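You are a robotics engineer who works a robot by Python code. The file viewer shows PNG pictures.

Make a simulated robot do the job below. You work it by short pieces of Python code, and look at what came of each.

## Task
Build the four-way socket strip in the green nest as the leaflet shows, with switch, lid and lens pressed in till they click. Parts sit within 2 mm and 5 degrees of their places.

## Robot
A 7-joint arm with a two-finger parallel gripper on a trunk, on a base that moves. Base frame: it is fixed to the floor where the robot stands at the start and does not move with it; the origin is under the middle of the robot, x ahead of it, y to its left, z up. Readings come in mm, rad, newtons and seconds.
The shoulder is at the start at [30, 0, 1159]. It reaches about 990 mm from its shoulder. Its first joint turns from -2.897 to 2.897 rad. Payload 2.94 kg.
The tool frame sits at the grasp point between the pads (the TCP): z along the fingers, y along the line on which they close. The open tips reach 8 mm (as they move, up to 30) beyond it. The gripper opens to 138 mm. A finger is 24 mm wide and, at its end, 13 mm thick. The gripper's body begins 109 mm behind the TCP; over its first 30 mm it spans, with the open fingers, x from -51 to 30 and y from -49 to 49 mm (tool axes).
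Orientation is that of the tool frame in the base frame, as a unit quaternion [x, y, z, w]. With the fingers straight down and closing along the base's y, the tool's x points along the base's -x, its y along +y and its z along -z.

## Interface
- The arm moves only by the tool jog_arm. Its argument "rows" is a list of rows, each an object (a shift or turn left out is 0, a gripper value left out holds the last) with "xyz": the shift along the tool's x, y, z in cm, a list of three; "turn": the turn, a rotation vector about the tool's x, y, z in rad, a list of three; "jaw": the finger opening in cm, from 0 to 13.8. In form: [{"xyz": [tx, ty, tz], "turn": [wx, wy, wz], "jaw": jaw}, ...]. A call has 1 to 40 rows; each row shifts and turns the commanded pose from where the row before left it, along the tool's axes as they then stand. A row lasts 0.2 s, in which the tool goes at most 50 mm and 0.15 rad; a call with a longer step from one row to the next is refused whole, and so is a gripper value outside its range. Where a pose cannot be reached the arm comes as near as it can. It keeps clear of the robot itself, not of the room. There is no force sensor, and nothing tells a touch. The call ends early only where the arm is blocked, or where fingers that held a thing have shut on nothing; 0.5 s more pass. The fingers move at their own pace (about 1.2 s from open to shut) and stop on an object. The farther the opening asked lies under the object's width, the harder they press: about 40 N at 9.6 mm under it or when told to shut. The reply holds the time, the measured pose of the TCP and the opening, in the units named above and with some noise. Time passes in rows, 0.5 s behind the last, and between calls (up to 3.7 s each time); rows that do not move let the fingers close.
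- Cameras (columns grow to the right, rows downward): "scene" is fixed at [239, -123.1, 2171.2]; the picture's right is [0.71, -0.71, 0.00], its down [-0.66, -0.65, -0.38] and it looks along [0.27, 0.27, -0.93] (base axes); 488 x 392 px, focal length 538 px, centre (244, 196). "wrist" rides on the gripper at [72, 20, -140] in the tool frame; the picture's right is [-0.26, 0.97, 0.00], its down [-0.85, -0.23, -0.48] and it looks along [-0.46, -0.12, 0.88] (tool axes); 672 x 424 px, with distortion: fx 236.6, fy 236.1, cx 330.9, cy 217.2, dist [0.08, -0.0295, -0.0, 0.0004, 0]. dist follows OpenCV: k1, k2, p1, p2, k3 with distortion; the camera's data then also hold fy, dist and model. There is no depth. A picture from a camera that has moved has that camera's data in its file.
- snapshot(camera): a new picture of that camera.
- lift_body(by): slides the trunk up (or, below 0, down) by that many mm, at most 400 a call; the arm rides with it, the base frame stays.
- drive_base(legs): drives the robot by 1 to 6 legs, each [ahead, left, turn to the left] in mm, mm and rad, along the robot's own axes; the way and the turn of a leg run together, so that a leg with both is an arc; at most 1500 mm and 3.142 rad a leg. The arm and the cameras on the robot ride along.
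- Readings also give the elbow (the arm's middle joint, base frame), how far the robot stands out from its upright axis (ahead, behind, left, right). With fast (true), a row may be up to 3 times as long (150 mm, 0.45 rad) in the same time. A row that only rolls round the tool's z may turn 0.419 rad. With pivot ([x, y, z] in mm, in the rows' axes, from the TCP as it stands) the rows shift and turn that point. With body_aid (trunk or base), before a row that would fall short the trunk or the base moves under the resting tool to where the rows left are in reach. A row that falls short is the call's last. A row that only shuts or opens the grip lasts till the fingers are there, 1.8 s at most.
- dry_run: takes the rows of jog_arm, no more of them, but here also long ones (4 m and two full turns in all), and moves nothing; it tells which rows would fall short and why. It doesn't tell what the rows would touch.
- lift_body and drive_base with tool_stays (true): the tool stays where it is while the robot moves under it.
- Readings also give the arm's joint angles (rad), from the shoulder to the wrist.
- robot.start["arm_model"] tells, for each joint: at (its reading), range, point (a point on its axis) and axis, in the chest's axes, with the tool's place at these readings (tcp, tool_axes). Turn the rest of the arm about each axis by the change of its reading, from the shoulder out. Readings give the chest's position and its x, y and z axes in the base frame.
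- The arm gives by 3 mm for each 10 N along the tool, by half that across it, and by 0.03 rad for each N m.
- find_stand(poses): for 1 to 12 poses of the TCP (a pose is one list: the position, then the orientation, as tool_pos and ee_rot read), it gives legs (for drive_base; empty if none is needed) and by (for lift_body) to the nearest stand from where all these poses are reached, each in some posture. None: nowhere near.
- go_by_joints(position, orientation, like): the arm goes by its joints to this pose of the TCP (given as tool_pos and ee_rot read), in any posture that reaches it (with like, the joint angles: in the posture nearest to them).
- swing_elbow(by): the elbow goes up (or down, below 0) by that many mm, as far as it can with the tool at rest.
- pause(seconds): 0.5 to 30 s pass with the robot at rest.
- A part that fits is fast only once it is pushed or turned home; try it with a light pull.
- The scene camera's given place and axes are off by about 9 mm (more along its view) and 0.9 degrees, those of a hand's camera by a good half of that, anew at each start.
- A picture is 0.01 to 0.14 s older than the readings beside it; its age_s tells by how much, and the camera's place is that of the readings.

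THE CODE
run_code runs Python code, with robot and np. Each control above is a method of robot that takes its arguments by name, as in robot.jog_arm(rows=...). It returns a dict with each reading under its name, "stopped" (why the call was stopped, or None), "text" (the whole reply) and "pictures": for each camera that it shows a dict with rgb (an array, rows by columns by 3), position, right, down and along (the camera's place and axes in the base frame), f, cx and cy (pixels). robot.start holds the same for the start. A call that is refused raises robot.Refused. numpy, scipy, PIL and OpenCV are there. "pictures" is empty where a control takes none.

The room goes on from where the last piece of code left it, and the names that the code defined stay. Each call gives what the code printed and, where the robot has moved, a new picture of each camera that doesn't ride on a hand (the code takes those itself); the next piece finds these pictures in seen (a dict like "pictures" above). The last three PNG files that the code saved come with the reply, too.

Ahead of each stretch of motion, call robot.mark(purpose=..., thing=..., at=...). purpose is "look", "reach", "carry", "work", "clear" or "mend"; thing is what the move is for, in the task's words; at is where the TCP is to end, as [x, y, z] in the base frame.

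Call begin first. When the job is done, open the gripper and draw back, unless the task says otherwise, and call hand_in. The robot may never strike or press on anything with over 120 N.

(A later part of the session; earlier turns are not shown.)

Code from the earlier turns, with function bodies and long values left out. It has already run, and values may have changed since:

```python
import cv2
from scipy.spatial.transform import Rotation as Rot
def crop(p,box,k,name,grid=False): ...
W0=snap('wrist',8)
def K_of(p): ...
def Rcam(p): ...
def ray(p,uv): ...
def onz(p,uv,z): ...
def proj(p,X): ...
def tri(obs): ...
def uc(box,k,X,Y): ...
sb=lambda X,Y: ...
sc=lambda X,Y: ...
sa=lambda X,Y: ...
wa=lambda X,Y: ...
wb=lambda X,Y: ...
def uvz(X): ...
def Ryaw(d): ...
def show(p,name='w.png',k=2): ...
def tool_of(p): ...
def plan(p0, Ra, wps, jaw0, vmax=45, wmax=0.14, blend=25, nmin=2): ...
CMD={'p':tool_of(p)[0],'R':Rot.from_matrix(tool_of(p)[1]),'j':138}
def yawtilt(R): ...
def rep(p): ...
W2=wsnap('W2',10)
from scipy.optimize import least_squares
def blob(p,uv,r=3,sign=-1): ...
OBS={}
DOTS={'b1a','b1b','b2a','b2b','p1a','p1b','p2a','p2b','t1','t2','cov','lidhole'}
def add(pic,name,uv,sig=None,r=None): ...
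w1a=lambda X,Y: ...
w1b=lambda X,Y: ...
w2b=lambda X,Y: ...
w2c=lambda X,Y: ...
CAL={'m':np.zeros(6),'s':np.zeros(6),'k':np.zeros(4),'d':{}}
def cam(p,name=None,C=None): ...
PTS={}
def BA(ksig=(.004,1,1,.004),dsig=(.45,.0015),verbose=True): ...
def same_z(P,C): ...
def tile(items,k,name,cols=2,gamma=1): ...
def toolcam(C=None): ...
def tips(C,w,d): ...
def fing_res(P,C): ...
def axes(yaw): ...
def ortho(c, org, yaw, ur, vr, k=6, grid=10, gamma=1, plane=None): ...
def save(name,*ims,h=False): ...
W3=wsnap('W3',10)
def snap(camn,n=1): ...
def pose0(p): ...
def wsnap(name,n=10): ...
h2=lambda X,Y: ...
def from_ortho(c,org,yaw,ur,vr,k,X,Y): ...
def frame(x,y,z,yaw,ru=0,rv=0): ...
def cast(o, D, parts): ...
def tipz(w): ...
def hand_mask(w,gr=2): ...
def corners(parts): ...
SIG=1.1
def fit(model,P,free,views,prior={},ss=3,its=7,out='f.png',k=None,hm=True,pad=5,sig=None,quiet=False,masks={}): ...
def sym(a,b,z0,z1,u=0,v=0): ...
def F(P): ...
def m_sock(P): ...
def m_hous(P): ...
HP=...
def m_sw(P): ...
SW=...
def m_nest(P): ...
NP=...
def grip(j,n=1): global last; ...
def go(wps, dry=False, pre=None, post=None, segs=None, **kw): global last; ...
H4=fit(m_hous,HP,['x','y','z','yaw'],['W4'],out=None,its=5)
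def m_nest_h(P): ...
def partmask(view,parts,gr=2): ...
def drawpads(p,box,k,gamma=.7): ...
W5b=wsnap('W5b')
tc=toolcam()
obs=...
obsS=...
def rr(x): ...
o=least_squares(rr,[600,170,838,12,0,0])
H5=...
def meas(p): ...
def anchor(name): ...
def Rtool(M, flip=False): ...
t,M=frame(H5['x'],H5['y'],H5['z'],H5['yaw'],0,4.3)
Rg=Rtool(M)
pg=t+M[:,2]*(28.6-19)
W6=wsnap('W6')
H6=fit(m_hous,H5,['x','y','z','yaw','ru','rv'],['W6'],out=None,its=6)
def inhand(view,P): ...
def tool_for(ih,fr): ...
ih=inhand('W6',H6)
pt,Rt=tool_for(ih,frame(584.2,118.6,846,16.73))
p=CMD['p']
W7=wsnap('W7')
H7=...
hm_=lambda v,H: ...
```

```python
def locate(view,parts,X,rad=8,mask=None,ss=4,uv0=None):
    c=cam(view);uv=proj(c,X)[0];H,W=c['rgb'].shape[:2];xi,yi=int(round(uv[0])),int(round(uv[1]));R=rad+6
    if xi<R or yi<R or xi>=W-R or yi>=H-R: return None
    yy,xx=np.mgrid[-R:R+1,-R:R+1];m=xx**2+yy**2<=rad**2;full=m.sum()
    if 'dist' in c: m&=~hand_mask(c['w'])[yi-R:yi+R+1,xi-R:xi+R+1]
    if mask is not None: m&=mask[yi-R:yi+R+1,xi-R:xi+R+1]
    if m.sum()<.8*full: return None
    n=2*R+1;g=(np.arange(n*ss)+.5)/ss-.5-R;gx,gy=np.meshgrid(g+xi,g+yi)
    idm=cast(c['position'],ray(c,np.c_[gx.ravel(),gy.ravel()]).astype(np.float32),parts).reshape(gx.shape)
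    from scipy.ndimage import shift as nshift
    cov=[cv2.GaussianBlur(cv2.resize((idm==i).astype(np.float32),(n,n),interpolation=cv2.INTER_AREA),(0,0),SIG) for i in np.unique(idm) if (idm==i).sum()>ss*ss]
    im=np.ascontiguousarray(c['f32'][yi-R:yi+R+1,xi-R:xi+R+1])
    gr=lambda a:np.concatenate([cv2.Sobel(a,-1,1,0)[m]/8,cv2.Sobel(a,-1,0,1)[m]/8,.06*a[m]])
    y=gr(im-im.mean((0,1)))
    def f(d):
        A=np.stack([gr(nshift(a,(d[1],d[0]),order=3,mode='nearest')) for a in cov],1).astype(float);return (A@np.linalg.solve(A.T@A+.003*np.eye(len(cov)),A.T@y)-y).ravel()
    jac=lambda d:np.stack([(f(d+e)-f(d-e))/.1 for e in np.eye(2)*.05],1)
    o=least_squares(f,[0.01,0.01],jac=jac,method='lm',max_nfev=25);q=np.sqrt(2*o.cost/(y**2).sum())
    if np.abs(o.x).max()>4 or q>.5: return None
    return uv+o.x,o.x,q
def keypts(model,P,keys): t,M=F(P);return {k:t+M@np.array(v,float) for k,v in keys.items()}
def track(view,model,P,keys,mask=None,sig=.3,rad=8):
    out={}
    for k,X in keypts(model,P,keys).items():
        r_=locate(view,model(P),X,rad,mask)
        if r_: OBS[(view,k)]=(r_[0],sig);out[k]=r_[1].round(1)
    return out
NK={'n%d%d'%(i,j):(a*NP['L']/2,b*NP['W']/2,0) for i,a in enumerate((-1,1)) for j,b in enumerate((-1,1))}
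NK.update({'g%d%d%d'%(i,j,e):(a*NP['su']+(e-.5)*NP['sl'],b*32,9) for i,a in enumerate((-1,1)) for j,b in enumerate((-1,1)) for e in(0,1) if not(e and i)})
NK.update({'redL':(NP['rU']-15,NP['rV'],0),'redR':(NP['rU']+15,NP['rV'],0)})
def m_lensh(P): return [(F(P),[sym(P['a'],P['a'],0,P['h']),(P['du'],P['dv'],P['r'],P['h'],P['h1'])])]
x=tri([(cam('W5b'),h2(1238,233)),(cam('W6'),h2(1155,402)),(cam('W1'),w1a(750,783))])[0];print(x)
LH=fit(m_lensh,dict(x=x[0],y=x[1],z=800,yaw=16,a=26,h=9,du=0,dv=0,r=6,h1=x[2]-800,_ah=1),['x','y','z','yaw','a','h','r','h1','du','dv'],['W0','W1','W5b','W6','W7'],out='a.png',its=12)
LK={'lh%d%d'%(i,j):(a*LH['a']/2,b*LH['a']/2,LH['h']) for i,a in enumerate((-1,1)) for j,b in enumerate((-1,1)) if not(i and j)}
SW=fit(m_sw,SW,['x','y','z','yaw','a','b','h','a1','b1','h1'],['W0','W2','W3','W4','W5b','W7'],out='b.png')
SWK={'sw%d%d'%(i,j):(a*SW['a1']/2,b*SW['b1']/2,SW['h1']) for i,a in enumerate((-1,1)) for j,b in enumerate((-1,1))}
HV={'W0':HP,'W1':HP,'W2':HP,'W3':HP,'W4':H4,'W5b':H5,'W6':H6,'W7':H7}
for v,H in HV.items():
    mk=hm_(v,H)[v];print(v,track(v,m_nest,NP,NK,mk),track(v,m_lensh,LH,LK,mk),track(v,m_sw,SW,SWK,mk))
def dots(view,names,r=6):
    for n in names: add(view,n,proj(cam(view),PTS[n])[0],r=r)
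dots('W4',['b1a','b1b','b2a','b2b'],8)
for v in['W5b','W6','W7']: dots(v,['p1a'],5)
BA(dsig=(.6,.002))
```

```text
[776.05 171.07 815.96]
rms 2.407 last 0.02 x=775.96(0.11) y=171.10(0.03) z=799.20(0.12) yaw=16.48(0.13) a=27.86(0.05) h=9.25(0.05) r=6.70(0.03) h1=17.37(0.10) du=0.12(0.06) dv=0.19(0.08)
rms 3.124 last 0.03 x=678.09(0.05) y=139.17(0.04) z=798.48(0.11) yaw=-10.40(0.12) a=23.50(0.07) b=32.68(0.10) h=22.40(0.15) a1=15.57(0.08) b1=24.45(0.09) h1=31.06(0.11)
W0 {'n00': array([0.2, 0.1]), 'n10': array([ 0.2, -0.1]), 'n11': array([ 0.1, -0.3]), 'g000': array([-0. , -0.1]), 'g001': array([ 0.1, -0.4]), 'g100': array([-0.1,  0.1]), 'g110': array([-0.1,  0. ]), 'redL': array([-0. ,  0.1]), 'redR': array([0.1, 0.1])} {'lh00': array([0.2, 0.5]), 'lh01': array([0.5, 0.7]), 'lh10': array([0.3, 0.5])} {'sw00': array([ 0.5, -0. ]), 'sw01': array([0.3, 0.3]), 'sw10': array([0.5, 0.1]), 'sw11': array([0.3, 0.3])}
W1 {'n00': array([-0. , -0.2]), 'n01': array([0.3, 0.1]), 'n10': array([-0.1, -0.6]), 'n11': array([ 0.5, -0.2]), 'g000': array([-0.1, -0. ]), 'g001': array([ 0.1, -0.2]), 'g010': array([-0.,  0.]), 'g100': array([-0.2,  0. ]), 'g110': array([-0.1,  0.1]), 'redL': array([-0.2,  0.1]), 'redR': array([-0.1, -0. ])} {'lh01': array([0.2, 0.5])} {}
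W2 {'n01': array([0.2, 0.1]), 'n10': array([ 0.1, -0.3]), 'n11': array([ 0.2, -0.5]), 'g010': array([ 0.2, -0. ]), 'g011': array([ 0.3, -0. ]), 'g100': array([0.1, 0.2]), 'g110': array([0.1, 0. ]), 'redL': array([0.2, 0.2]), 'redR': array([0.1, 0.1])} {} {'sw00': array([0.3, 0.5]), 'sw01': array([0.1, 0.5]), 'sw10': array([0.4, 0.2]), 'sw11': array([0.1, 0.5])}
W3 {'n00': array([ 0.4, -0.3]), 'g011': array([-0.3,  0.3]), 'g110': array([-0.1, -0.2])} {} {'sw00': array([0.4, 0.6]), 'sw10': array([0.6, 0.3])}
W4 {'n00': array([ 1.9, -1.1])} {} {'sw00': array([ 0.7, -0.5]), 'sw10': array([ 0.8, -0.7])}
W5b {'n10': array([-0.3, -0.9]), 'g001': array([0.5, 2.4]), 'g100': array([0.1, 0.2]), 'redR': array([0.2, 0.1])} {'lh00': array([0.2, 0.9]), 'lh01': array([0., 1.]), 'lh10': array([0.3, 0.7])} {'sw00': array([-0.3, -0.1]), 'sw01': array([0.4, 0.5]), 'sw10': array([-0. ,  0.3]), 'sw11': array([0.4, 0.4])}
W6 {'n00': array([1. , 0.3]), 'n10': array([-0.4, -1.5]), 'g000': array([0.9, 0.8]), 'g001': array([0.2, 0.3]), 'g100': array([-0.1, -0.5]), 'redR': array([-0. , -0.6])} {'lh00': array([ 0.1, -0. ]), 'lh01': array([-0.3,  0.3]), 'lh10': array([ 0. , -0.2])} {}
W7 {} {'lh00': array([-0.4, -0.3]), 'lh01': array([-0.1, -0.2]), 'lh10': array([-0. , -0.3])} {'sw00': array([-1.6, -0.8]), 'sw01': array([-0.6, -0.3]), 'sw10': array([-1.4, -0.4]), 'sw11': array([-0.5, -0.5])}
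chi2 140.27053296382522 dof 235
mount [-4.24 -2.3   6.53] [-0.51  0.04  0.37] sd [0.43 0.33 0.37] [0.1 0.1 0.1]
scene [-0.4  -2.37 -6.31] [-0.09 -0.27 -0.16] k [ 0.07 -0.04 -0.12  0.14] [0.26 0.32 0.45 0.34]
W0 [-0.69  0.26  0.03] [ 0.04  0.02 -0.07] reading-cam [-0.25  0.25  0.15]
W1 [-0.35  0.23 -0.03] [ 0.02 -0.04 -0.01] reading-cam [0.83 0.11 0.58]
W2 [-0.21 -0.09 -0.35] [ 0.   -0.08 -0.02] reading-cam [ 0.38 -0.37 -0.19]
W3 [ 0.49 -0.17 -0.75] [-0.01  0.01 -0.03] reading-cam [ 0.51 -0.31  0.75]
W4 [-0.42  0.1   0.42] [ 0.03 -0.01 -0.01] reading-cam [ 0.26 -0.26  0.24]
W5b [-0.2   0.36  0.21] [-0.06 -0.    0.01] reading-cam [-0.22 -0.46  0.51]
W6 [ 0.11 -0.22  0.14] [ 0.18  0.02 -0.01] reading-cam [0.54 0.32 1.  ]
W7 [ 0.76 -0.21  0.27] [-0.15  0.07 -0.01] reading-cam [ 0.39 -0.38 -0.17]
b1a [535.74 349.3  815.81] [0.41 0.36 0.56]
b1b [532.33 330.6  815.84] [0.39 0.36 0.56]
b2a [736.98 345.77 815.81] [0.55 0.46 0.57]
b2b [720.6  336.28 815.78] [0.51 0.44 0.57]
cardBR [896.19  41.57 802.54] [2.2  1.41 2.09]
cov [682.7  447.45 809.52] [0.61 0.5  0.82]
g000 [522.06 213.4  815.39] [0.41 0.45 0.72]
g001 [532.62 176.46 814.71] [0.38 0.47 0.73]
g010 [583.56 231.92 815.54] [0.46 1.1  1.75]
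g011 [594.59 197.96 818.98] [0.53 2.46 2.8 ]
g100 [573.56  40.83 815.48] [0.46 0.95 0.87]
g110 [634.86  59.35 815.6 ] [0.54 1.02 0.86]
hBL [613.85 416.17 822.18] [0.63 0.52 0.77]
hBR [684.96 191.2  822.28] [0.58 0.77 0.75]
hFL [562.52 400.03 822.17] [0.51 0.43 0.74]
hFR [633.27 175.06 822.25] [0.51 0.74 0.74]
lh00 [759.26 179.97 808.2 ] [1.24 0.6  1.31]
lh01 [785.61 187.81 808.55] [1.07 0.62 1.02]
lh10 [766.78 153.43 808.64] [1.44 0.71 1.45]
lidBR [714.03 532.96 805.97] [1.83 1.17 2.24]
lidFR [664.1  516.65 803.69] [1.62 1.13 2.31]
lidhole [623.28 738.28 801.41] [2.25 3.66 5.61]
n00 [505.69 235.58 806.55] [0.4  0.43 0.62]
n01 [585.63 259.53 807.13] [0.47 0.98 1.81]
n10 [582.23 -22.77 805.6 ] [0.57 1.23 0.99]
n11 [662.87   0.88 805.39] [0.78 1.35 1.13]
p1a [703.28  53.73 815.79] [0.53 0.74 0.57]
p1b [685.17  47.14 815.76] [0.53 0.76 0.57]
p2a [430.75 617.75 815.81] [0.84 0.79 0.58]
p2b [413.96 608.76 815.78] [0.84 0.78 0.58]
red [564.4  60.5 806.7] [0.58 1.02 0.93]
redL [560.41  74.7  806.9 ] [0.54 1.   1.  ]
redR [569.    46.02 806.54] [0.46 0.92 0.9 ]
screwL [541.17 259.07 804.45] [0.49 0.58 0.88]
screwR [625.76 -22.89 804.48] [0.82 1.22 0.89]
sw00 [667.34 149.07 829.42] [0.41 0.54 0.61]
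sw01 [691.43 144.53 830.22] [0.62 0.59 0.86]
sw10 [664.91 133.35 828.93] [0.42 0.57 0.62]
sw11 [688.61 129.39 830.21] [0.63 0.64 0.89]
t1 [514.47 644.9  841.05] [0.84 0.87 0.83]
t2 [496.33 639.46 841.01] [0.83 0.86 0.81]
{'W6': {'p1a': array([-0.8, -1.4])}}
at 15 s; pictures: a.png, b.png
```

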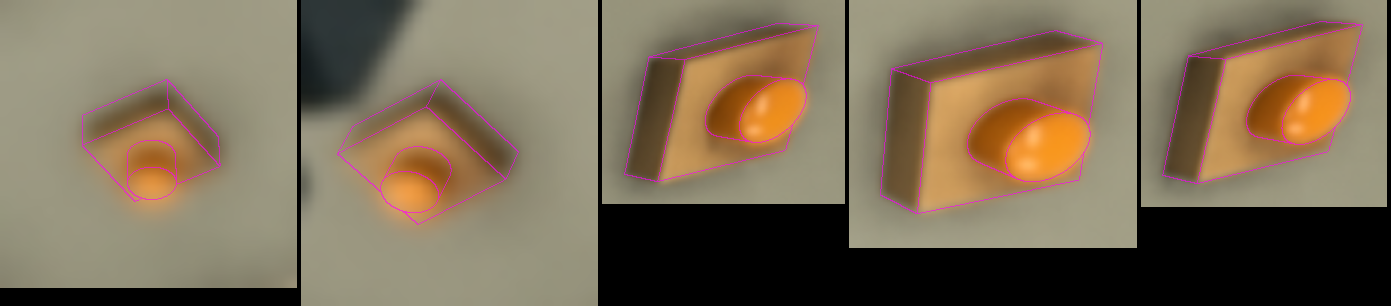

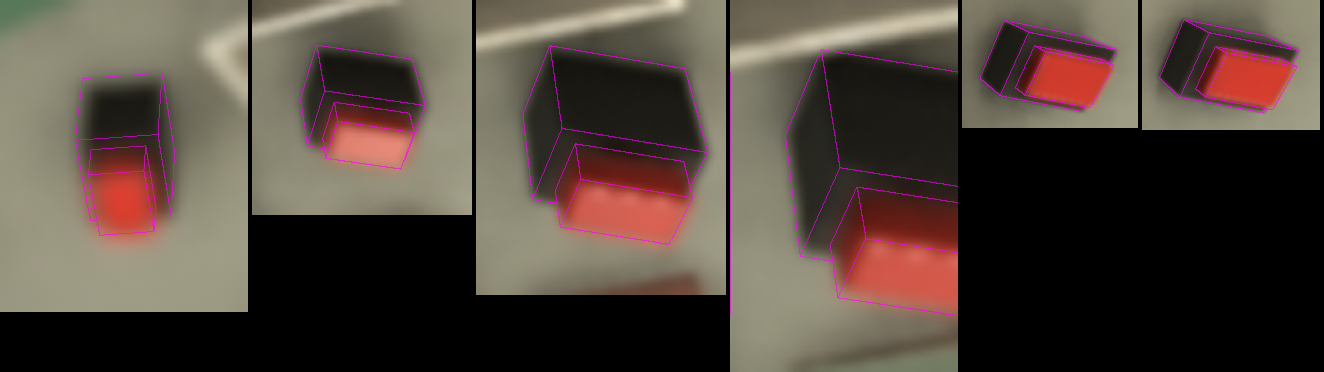

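```python
del OBS[('W6','p1a')]
MK={v:hm_(v,H)[v] for v,H in HV.items()}
NP=fit(m_nest,{**NP,'z':806.5,'y':118.3},['x','y','z','yaw','L','W','g','iu','su','iv','rU'],['W1','W2','W3','W4','W5b','W6','W7'],out=None,masks=MK,its=6)
def m_hs(P):
    Q=dict(P);k=1+P['sc']/100
    for a in['L','W','r0','pitch','f1','f2','su','e1','e2','ri','li']:Q[a]=P[a]*k
    return m_hous(Q)
Hs=fit(m_hs,{**HP,'z':822.2,'sc':0},['x','y','z','yaw','sc'],['W1','W2','W3'],out=None,its=5)
for a in['L','W','r0','pitch','f1','f2','su','e1','e2','ri','li']:HP[a]*=1+Hs['sc']/100
print({k:round(v,2) for k,v in HP.items()})
pose=lambda P:{k:P.get(k,0) for k in['x','y','z','yaw','ru','rv']}
H7=fit(m_hous,{**HP,**pose(H7)},['x','y','z','yaw','ru','rv'],['W7'],out=None,its=5)
N7=fit(m_nest,NP,['x','y','yaw'],['W7'],out=None,masks=MK)
print(inhand('W7',H7),cam('W7')['T'][0],yawtilt(Rot.from_matrix(cam('W7')['T'][1])))
```

```text
rms 1.414 last 0.03 x=583.83(0.01) y=118.92(0.03) z=806.80(0.03) yaw=16.62(0.01) L=268.26(0.05) W=83.11(0.02) g=10.05(0.04) iu=119.14(0.04) su=89.62(0.04) iv=28.13(0.02) rU=50.45(0.09)
rms 2.423 last 0.11 x=623.40(0.01) y=295.73(0.02) z=821.84(0.04) yaw=17.40(0.00) sc=0.34(0.02)
{'x': 623.27, 'y': 296.22, 'z': 823.36, 'yaw': 17.53, '_ah': 0.12, 'L': 235.93, 'W': 53.98, 'H': 24, 't': 2.74, 'rw': 4.5, 'ri': 17.65, 'rz': 0.71, 'r0': -107.03, 'pitch': 42.03, 'li': 19.73, 'lz': 6.9, 'fz': 13.61, 'f1': -64.64, 'f2': 18.88, 'fv': 9.5, 'fg': 3.43, 'sz': 13.57, 'su': 80.16, 'sg': 12.16, 'sz2': 8.28, 'sg2': 18.57, 'ez': 12.43, 'e1': -105.37, 'e2': 59.47, 'floor': 20.14, 'ra': 16.67, 'rb': 24.88}
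rms 2.895 last 0.04 x=585.92(0.01) y=118.77(0.02) z=845.77(0.02) yaw=16.46(0.01) ru=-0.52(0.03) rv=-0.02(0.01)
rms 1.088 last 0.08 x=584.53(0.07) y=117.62(0.15) yaw=16.79(0.03)
(array([-0.93, -0.18, 10.28]), array([[-1., -0., -0.],
       [-0.,  1.,  0.],
       [ 0.,  0., -1.]])) [585.87 119.77 856.04] [-73.39   0.22  -0.29]
at 15 s; pictures: none, as the robot has not moved
```

```python
anchor('W7');ih=inhand('W7',H7)
pt,Rt=tool_for(ih,frame(584.1,118.35,829.7,16.7,-.3,0));print(pt,yawtilt(Rt))
robot.mark(purpose='carry',thing='housing into the green nest',at=[float(a) for a in pt])
go([(pt+[0,0,13],Rt),(pt,None)],vmax=6,blend=1)
W8=wsnap('W8');show(W8)
H8=fit(m_hous,{**H7,'x':584.1,'y':118.35,'z':830,'yaw':16.7},['x','y','z','yaw','ru','rv'],['W8'],out=None,its=5)
N8=fit(m_nest,NP,['x','y','z','yaw'],['W8'],out=None,masks=hm_('W8',H8))
print(inhand('W8',H8)[0],inhand('W8',H8)[1]*57.3,ih[1]*57.3)
```

```text
[584.01 119.33 839.97] [-73.15   0.02  -0.21]
rows 4 t 15.9 cmd [584.01 119.33 839.97] err [-0.01 -0.53  1.03] rot err deg [ 0.   -0.29 -0.02] w 54.2 stopped None q [-0.058, 0.599, -0.257, 2.293, 0.506, 0.295, 0.639] trunk [-379.0, 74.0]
  cam pose - cmd [-1.56  0.81 -0.54] [ 0.19 -0.27 -0.  ]
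rms 2.762 last 0.01 x=583.59(0.01) y=118.44(0.02) z=829.84(0.02) yaw=16.69(0.01) ru=-0.15(0.03) rv=0.03(0.01)
rms 1.114 last 0.03 x=583.35(0.03) y=119.08(0.09) z=806.79(0.04) yaw=16.57(0.01)
[-0.94 -0.2  10.3 ] [[-57.3   -0.15  -0.22]
 [ -0.16  57.3    0.28]
 [  0.21   0.28 -57.3 ]] [[-57.3   -0.15  -0.2 ]
 [ -0.15  57.3    0.22]
 [  0.2    0.22 -57.3 ]]
at 16 s; pictures: scene, w.png
```

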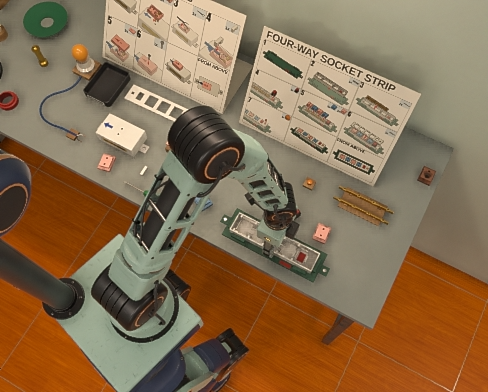

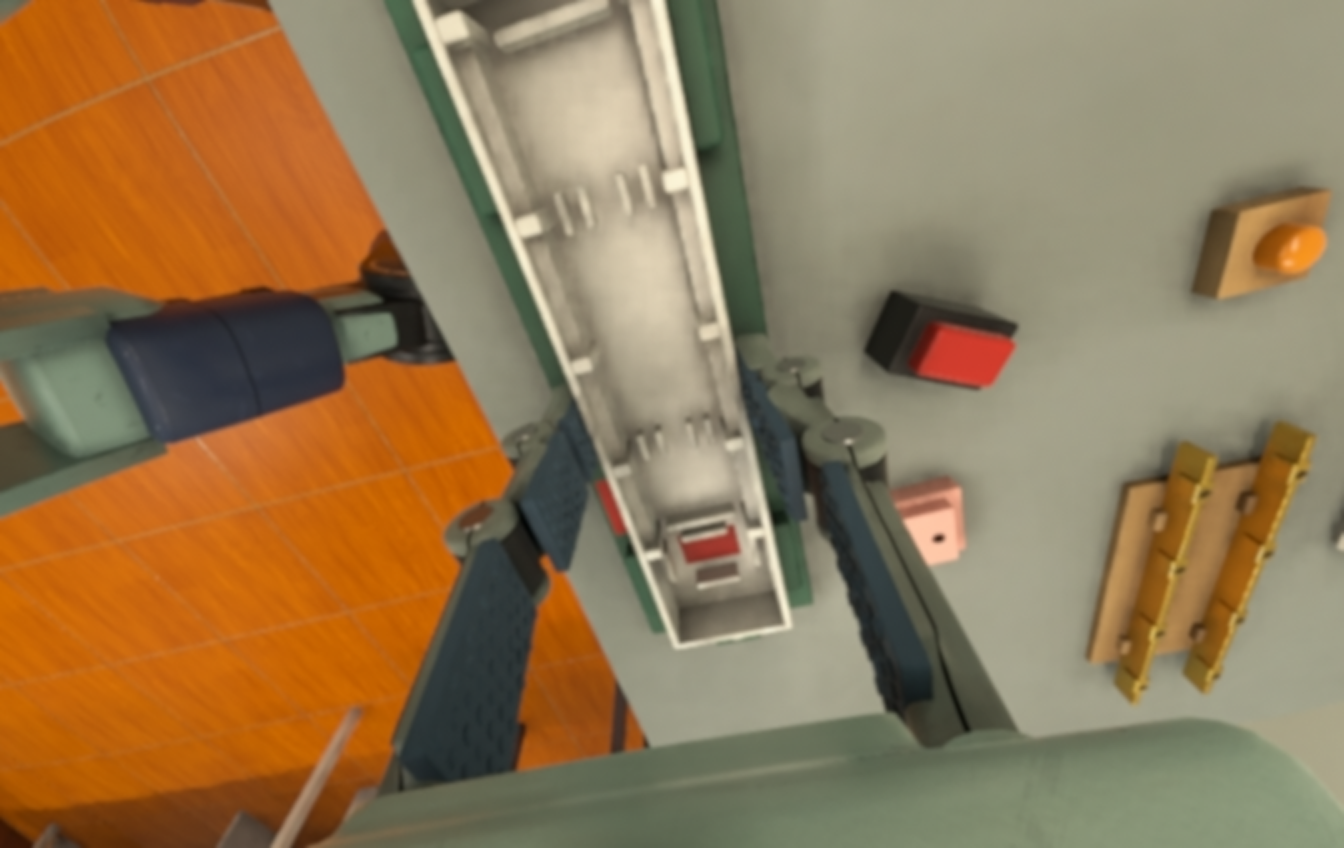

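```python
HV['W8']=H8;MK['W8']=hm_('W8',H8)['W8']
print(track('W8',m_nest,NP,NK,MK['W8']),track('W8',m_lensh,LH,LK),track('W8',m_sw,SW,SWK))
w5=lambda X,Y:uc((520,185),8,X,Y)
bd={'A0':(488,372),'A1':(412,668),'A2':(349,916),'A3':(296,1129),'B0':(851,300),'B1':(745,606),'B2':(656,866),'B3':(579,1086)}
print(tri([(cam('W5b'),w5(488,372)),(cam('W2'),w2c(1077,742)),(cam('S0'),sb(967,391))]))
print(tri([(cam('W5b'),w5(272,1195)),(cam('W2'),w2c(1125,1052)),(cam('S0'),sb(1249,527))]))
for z in(814,818,822):
    X={k:onz(cam('W5b'),w5(*v),z) for k,v in bd.items()};print(z,np.linalg.norm(X['A0']-X['A3']),np.linalg.norm(X['B0']-X['B3']),(X['A0']+X['A3'])/2,(X['B0']+X['B3'])/2)
crop(W8,(535,200,665,360),8,'c.png',True)
```

```text
{} {'lh00': array([-2.2,  1.4]), 'lh10': array([-2.1,  1. ])} {'sw00': array([-1.6,  0.1]), 'sw01': array([-1.3,  1. ]), 'sw10': array([-1.5,  0.2]), 'sw11': array([-0.9,  0. ])}
(array([800.01,  77.21, 810.5 ]), [array([-4.3, -0.4]), array([1.2, 0.8]), array([-0.3, -0.4])])
(array([836.87, -55.19, 815.99]), [array([0.2, 0.2]), array([ 0. , -0.1]), array([-0. ,  0.1])])
814 128.03570382624937 127.86909121549223 [817.94  17.72 814.  ] [851.08  27.58 814.  ]
818 125.2045461928518 125.04161776198092 [812.7  21.5 818. ] [845.11  31.13 818.  ]
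822 122.37338855945417 122.21414430846956 [807.47  25.27 822.  ] [839.15  34.69 822.  ]
at 16 s; pictures: c.png
```

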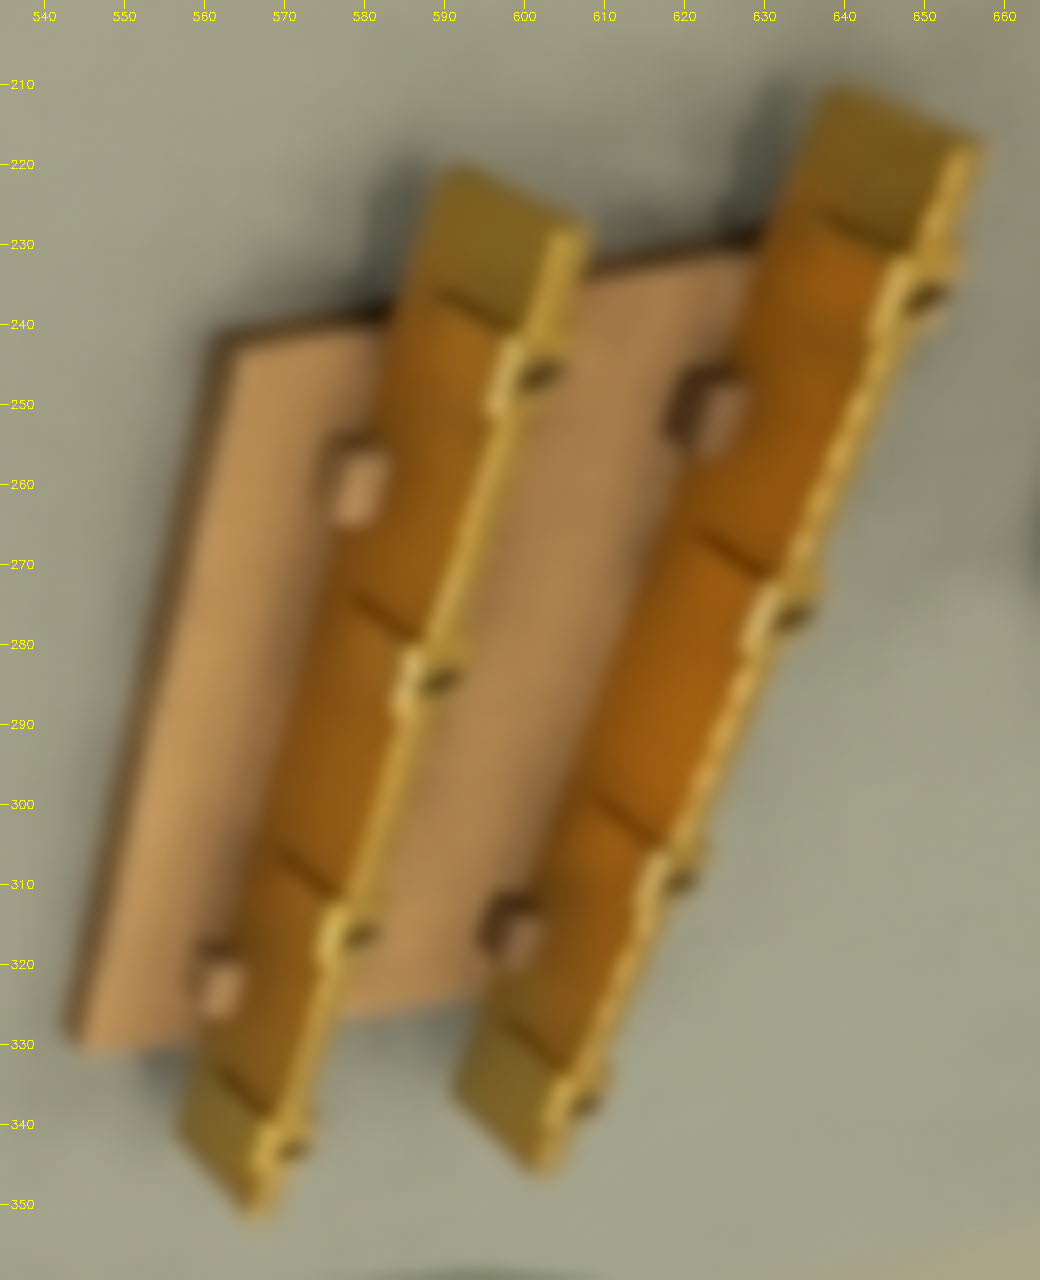

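```python
BA(dsig=(.6,.002),verbose=False)
tc=toolcam()
def side(p,sy,x=11.6):
    c={**tc,'f32':p['f32']};w=p['w']
    return ortho(c,[x,sy*w/2,tipz(w)],0,(-8,32),(-10,50),12,5,gamma=.7,plane=(np.array([0,sy,0.]),np.array([0,0,-1.])))
save('a.png',side(W0,1),side(W2,1),side(W0,-1),h=True)
def bar_prims(P,v=0,u=0):
    B=[sym(P['L'],P['t'],-P['h'],0,u=u,v=v)]
    for i in range(4): B+=[sym(P['cl'],P['cw'],-P['ch'],0.02,u=u+(i-1.5)*42,v=v),(u+(i-1.5)*42,v,2,0,.1)]
    return B
def m_bar(P): return [(F(P),bar_prims(P))]
def m_bars(P):
    B=bar_prims(P,-P['gap']/2)+bar_prims(P,P['gap']/2)+[sym(P['bl'],P['bw'],-P['h']-P['bh'],-P['h'])]
    B+=[sym(8,4,-P['h'],-P['h']+P['ph'],u=a*42,v=b*P['gap']/2+e*P['pv']) for a in(1,-1) for b in(1,-1) for e in(1,-1)]
    return [(F(P),B)]
BP=fit(m_bars,dict(x=830.4,y=25.3,z=817,yaw=16.6,_ah=.2,L=160,t=3,h=13,cl=8,cw=6,ch=10,gap=34,bl=120,bw=60,bh=5,ph=4,pv=4.5),['x','y','z','yaw','L','t','h','cl','cw','ch','gap','bl','bw','bh','ph','pv'],['W2','W5b','W6','W8'],out='b.png',its=12,ss=3)
```

```text
chi2 81.65997726057338 dof 245
mount [-4.24 -2.39  6.49] [-0.52  0.07  0.39] sd [0.42 0.32 0.36] [0.1  0.09 0.1 ]
scene [-0.91 -3.01 -6.41] [-0.06 -0.28 -0.15] k [ 0.08 -0.06  0.01  0.13] [0.26 0.31 0.44 0.34]
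{}
rms 2.491 last 0.05 x=830.40(0.04) y=24.71(0.03) z=815.71(0.03) yaw=16.60(0.02) L=159.21(0.14) t=3.27(0.05) h=12.42(0.03) cl=10.98(0.10) cw=6.58(0.08) ch=7.61(0.15) gap=34.19(0.03) bl=121.05(0.10) bw=64.25(0.08) bh=4.03(0.06) ph=3.86(0.05) pv=3.26(0.06)
at 16 s; pictures: a.png, b.png
```

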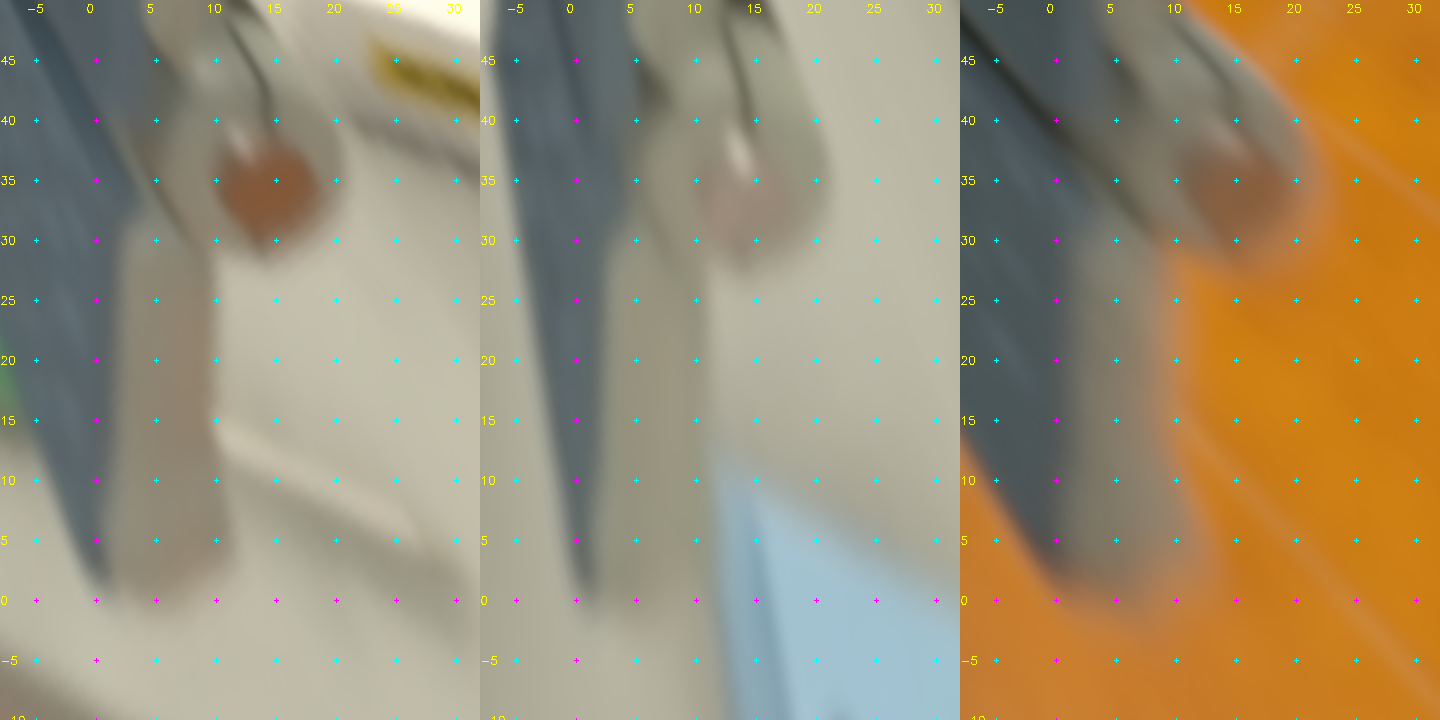

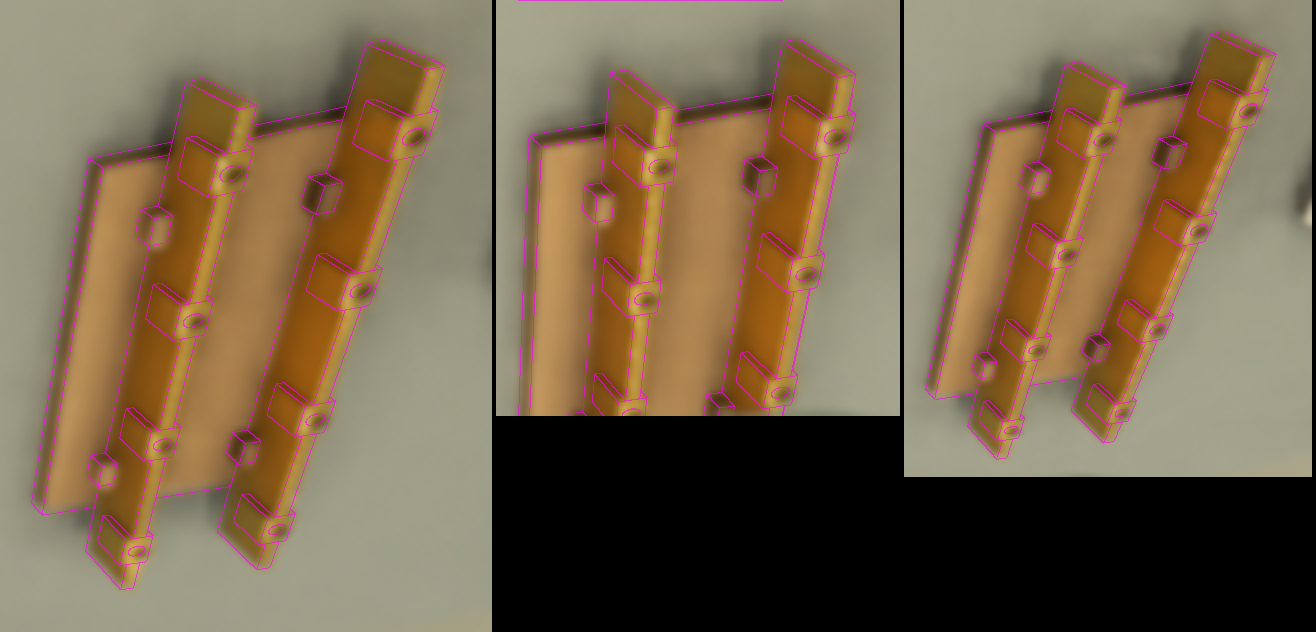

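```python
anchor('W8')
tb,Mb=F(BP);barA=tb-Mb[:,1]*BP['gap']/2;barB=tb+Mb[:,1]*BP['gap']/2;print(barA,barB)
p=CMD['p']
robot.mark(purpose='clear',thing='housing',at=[float(p[0]),float(p[1]),875.])
go([(p+[0,0,36],None)],pre=68,vmax=30)
robot.mark(purpose='reach',thing='first brass bar',at=[float(barA[0]),float(barA[1]),841.])
go([(barA+[-12,5,62],Rtool(Mb),16),(barA+[0,0,39],None)],vmax=44,blend=15)
W9=wsnap('W9');show(W9)
B9=fit(m_bars,BP,['x','y','z','yaw'],['W9'],out='a.png',its=7,k=4)
save('b.png',drawpads(W9,(260,155,410,290),7))
```

```text
[814.02  19.82 815.71] [846.79  29.59 815.71]
rows 4 t 17.6 cmd [583.73 119.63 876.64] err [ 0.07 -0.93 -1.14] rot err deg [-0.07 -0.03  0.14] w 67.5 stopped None q [-0.138, 0.504, -0.347, 2.302, 0.445, 0.389, 0.698] trunk [-379.0, 74.0]
rows 8 t 19.8 cmd [814.02  19.82 854.71] err [ 0.08  1.08 -0.71] rot err deg [-0.16 -0.02  0.24] w 15.6 stopped None q [0.052, 1.004, -0.368, 1.335, 0.403, 0.876, 0.759] trunk [-379.0, 74.0]
  cam pose - cmd [-0.46  1.81 -0.62] [-0.15  0.08  0.34]
rms 2.287 last 0.08 x=831.46(0.02) y=24.90(0.02) z=814.92(0.07) yaw=16.61(0.02)
at 20 s; pictures: scene, w.png, a.png, b.png
```

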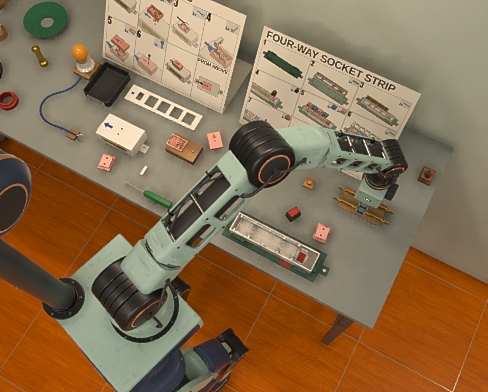

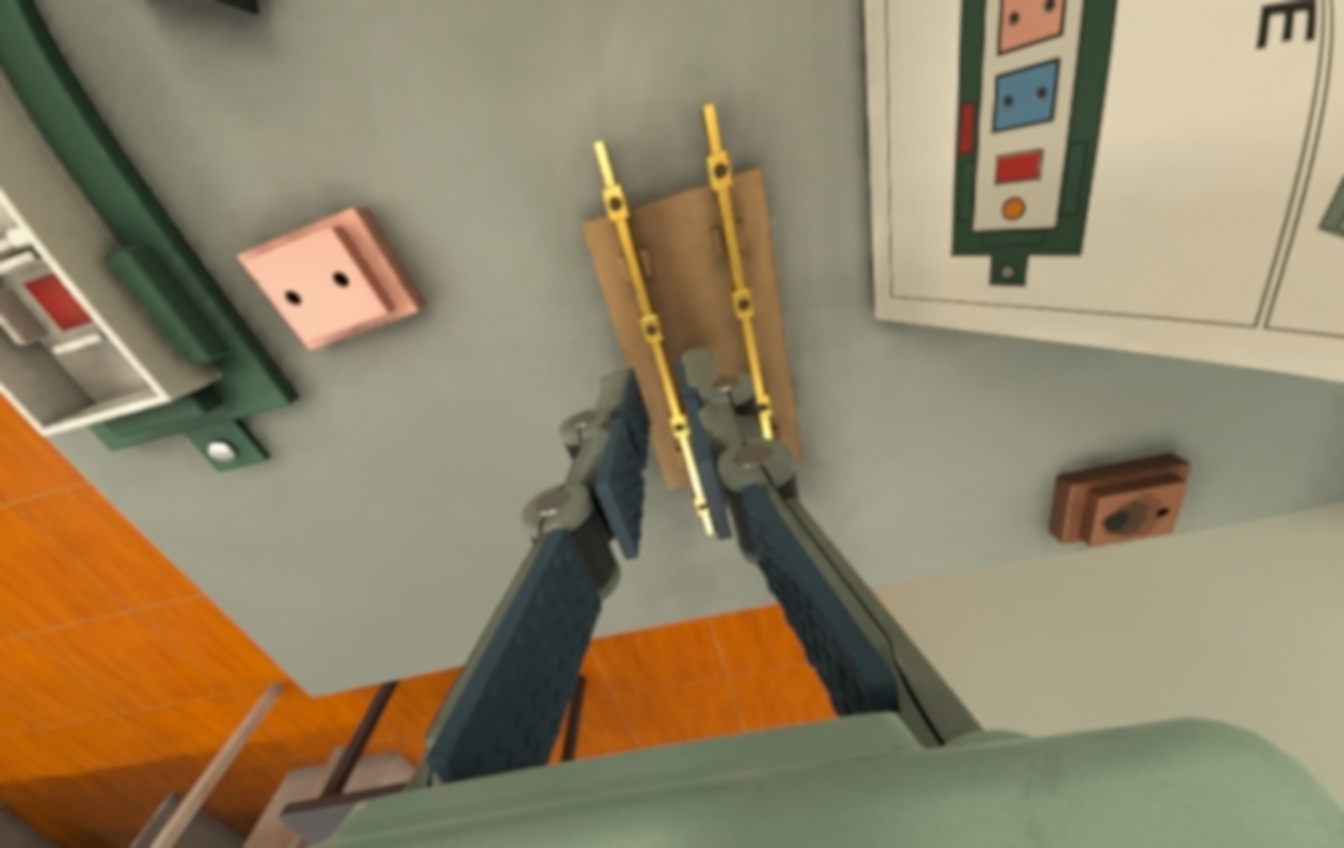

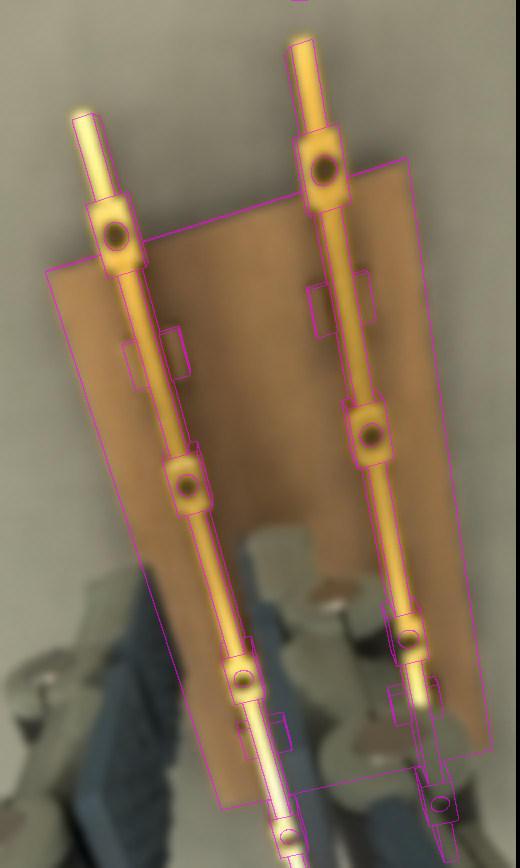

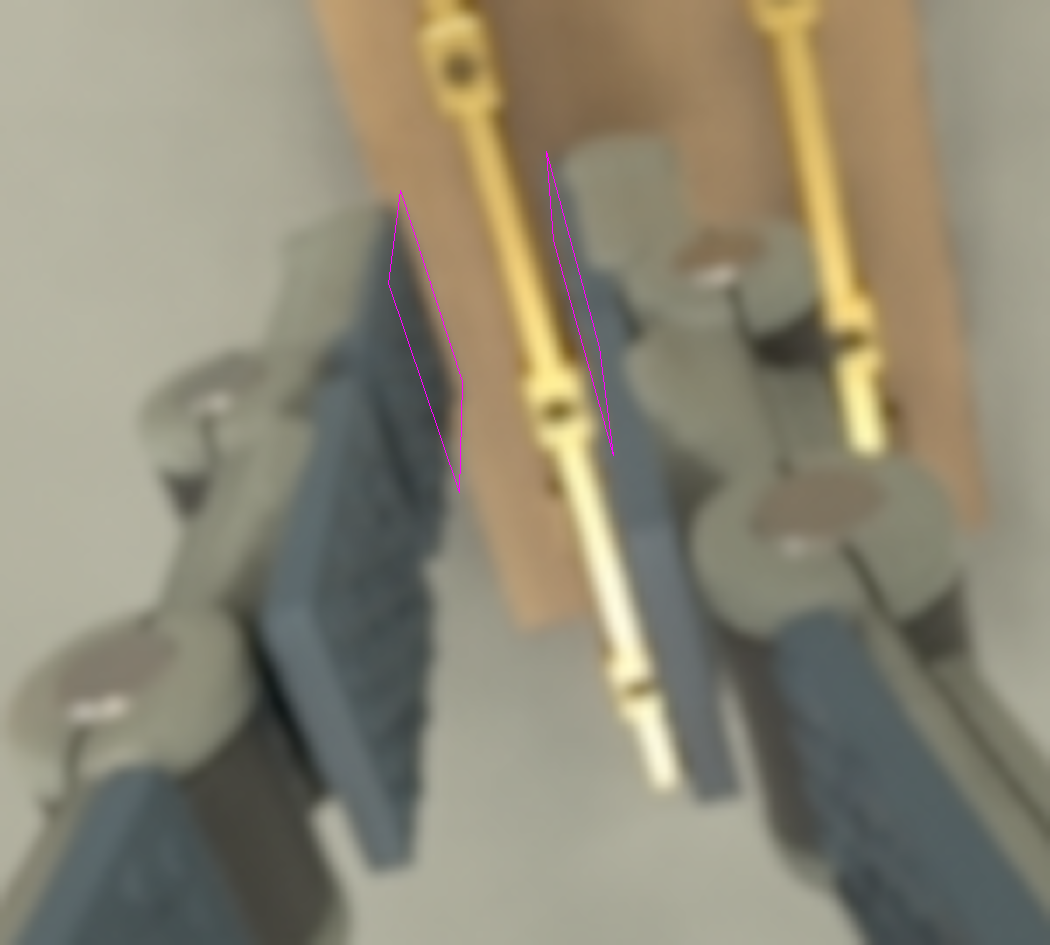

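```python
tc=toolcam()
def side(p,sy,x=11.6,k=10):
    c={**tc,'f32':p['f32']};w=p['w']
    return ortho(c,[x,sy*w/2,tipz(w)],0,(-4,25),(-8,75),k,5,gamma=.7,plane=(np.array([0,sy,0.]),np.array([0,0,-1.])))
save('a.png',side(W0,1),side(W2,1),side(W3,1),side(W5b,1),side(W9,1),h=True)
save('b.png',side(W0,-1),side(W2,-1),side(W3,-1),side(W5b,-1),side(W9,-1),h=True)
print([tipz(p['w']) for p in(W0,W2,W3,W5b,W9)])
```

```text
[7.5, 24.1, 26.630666666666666, 29.101333333333333, 30.0]
at 20 s; pictures: a.png, b.png
```

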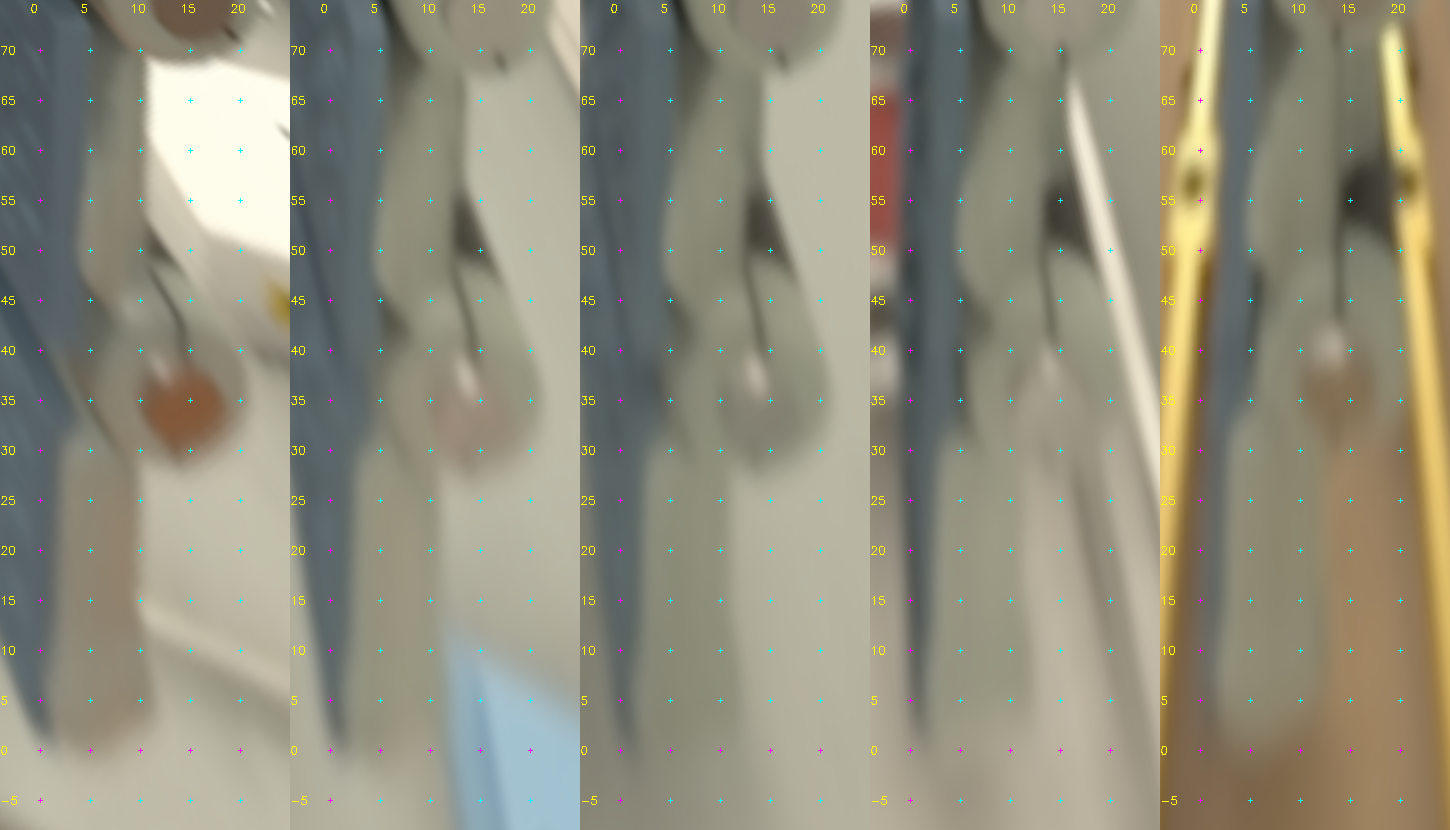

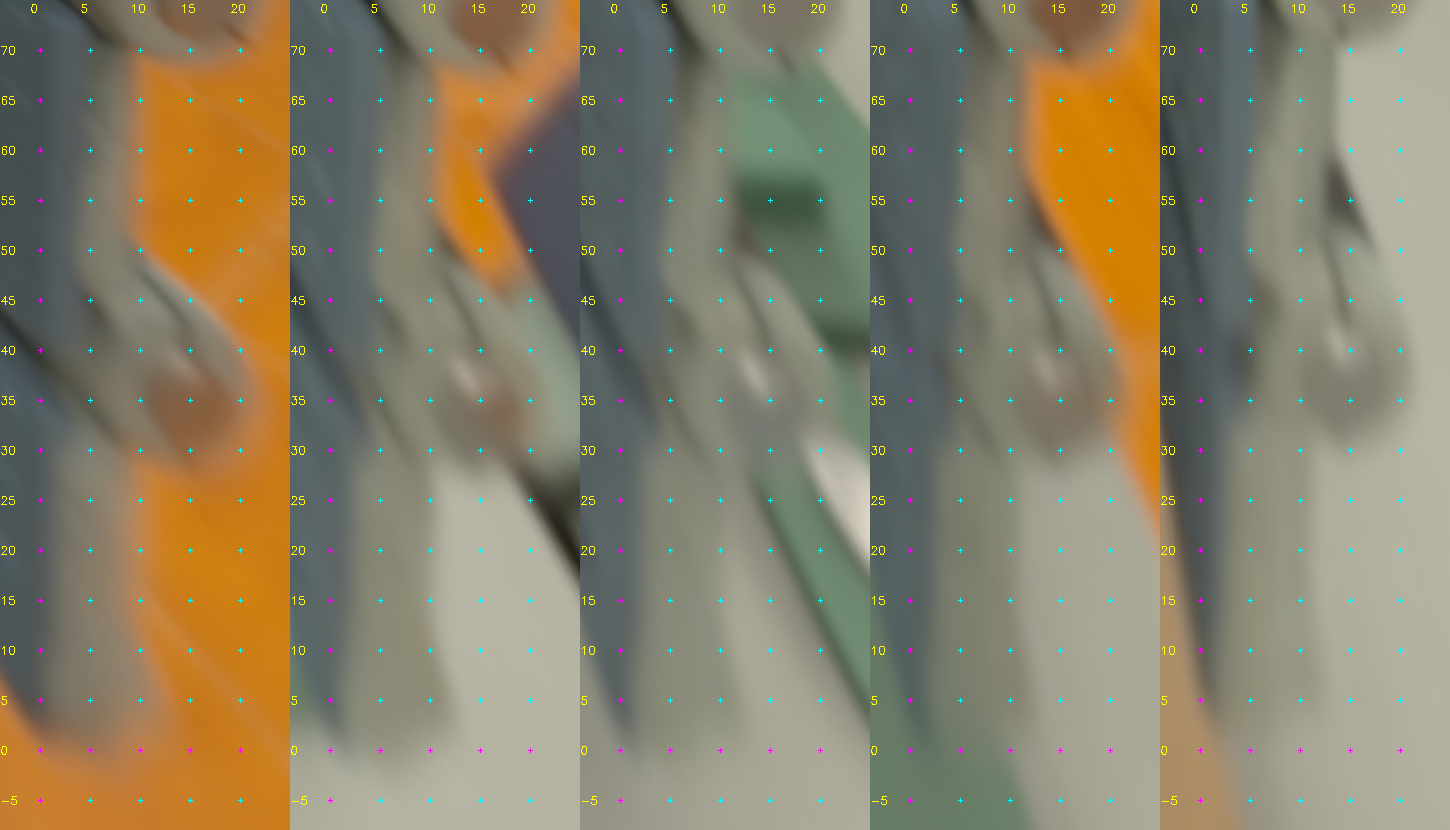

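```python
def tipz(w): return float(29.1-65+np.sqrt(65**2-(w/2-21)**2))
dots('W9',['p1a','p1b'],8);add('W9','screwR',h2(220,452));print(track('W9',m_nest,NP,{k:NK[k] for k in['n11','g110']}))
for b,s_ in(('A',-1),('B',1)):
    for i in range(4):
        n='%s%d'%(b,i);DOTS.add(n)
        for v,P in(('W9',B9),('W5b',BP),('W7',BP),('W8',BP),('W6',BP)):
            if (v=='W9' and n in('B2','B3','A3')) or (v=='W6' and i>1):continue
            X=keypts(None,P,{n:((i-1.5)*42,s_*P['gap']/2,0)})[n];r_=locate(v,m_bars(P),X,6)
            if r_: OBS[(v,n)]=(r_[0],.3)
BA(dsig=(.6,.002),verbose=False);print(CAL['d']['W9'],{n:PTS[n] for n in PTS if n[0] in 'AB'})
t9,M9=F(B9);a=t9-M9[:,1]*BP['gap']/2
BA9=fit(m_bar,{**B9,'x':a[0],'y':a[1]},['x','y','z','yaw','L','t','cl','cw'],['W9'],out=None)
anchor('W9');print(inhand('W9',BA9)[0])
```

```text
{'n11': array([1.1, 1.1])}
chi2 89.81077194423054 dof 258
mount [-4.27 -2.54  6.55] [-0.52  0.12  0.35] sd [0.42 0.3  0.35] [0.1  0.09 0.08]
scene [-0.63 -3.21 -6.27] [-0.06 -0.29 -0.2 ] k [ 0.01 -0.02  0.02  0.12] [0.24 0.31 0.44 0.34]
{}
[-0.26 -0.22 -0.52  0.   -0.   -0.  ] {'A3': array([837.9 , -45.12, 812.87]), 'B0': array([829.55,  90.03, 816.14]), 'B3': array([867.99, -32.85, 814.54])}
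rms 2.809 last 0.11 x=815.02(0.03) y=20.04(0.04) z=816.23(0.13) yaw=16.66(0.03) L=159.85(0.26) t=3.09(0.05) cl=9.32(0.14) cw=6.26(0.08)
[-0.85  1.16 37.52]
at 20 s; pictures: none, as the robot has not moved
```

```python
c=cam('W9');D_={}
for n,uv in {'A0':(615,203),'A1':(651,328),'A2':(679,426),'B0':(720,169),'B1':(743,303)}.items():
    D_[n]=blob(W9,h2(*uv),3);OBS[('W9',n)]=(D_[n],.25)
for n,v in bd.items(): OBS[('W5b',n)]=(w5(*v),.4)
for n,v in {'A0':(539,376),'A1':(438,679),'A2':(358,934),'A3':(291,1150),'B0':(925,297),'B1':(790,617),'B2':(678,881),'B3':(584,1105)}.items(): OBS[('W8',n)]=(uc((535,200),8,*v),.4)
for k in [k for k in OBS if k[0] in('W6','W7') and k[1][0] in'AB']: del OBS[k]
for z in(815,816,817):print(z,[np.linalg.norm(onz(c,D_[a],z)-onz(c,D_[b],z)) for a,b in(('A0','A1'),('A0','A2'),('B0','B1'))])
BA(dsig=(.6,.002),verbose=False);print(CAL['d']['W9'],{n:PTS[n] for n in PTS if n[0] in 'AB'})
BA9=fit(m_bar,{**BA9,'L':160,'t':3,'z':np.mean([PTS[n][2] for n in D_])},['x','y','yaw'],['W9'],out=None)
anchor('W9');print(inhand('W9',BA9)[0])
```

```text
815 [np.float64(42.40103346942564), np.float64(84.76410561892192), np.float64(42.41535876811962)]
816 [np.float64(42.15466908971631), np.float64(84.27159742764209), np.float64(42.16891115356817)]
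817 [np.float64(41.90830471000697), np.float64(83.77908923636224), np.float64(41.92246353901667)]
chi2 91.1842112825039 dof 271
mount [-4.27 -2.53  6.55] [-0.52  0.12  0.36] sd [0.42 0.3  0.35] [0.1  0.09 0.08]
scene [-0.73 -3.15 -6.27] [-0.06 -0.29 -0.19] k [ 0.02 -0.03  0.03  0.12] [0.24 0.31 0.44 0.34]
{}
[-0.23 -0.16 -0.52  0.   -0.    0.  ] {'A3': array([831.02, -38.63, 817.85]), 'B0': array([829.58,  90.15, 816.42]), 'B3': array([865.71, -30.72, 816.55]), 'A0': array([796.85,  80.37, 816.51]), 'A1': array([808.9 ,  40.08, 816.4 ]), 'A2': array([820.7 ,  -0.05, 816.66]), 'B1': array([841.55,  49.85, 816.42]), 'B2': array([856.5 ,   7.69, 814.73])}
rms 2.852 last 0.02 x=815.06(0.03) y=20.15(0.03) yaw=16.70(0.03)
[-0.81  1.19 37.26]
at 20 s; pictures: none, as the robot has not moved
```

```python
t,M=F(BA9);pg=t+[0,0,21.1]
robot.mark(purpose='reach',thing='first brass bar',at=[float(a) for a in pg])
go([(pg,Rtool(M))],vmax=10,post=0)
W10=wsnap('W10');show(W10)
G10=fit(m_bar,BA9,['x','y','z','yaw'],['W10'],out='a.png',k=4);ih=inhand('W10',G10);print(ih[0],ih[1]*57.3)
tc=toolcam();save('b.png',side(W10,1),side(W10,-1),h=True)
```

```text
rows 4 t 21.5 cmd [815.06  20.15 837.58] err [ 0.24 -1.45 -0.88] rot err deg [-0.18  0.14 -0.28] w 2.6 stopped None q [0.059, 1.04, -0.361, 1.318, 0.41, 0.859, 0.764] trunk [-379.0, 74.0]
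  cam pose - cmd [ 0.23 -0.36 -0.23] [-0.12  0.15 -0.29]
rms 2.979 last 0.02 x=814.79(0.05) y=20.34(0.04) z=816.82(0.18) yaw=16.69(0.05)
[ 0.9  -0.13 20.39] [[-57.3    0.18  -0.07]
 [  0.18  57.3   -0.12]
 [  0.07  -0.12 -57.3 ]]
at 22 s; pictures: scene, w.png, a.png, b.png
```

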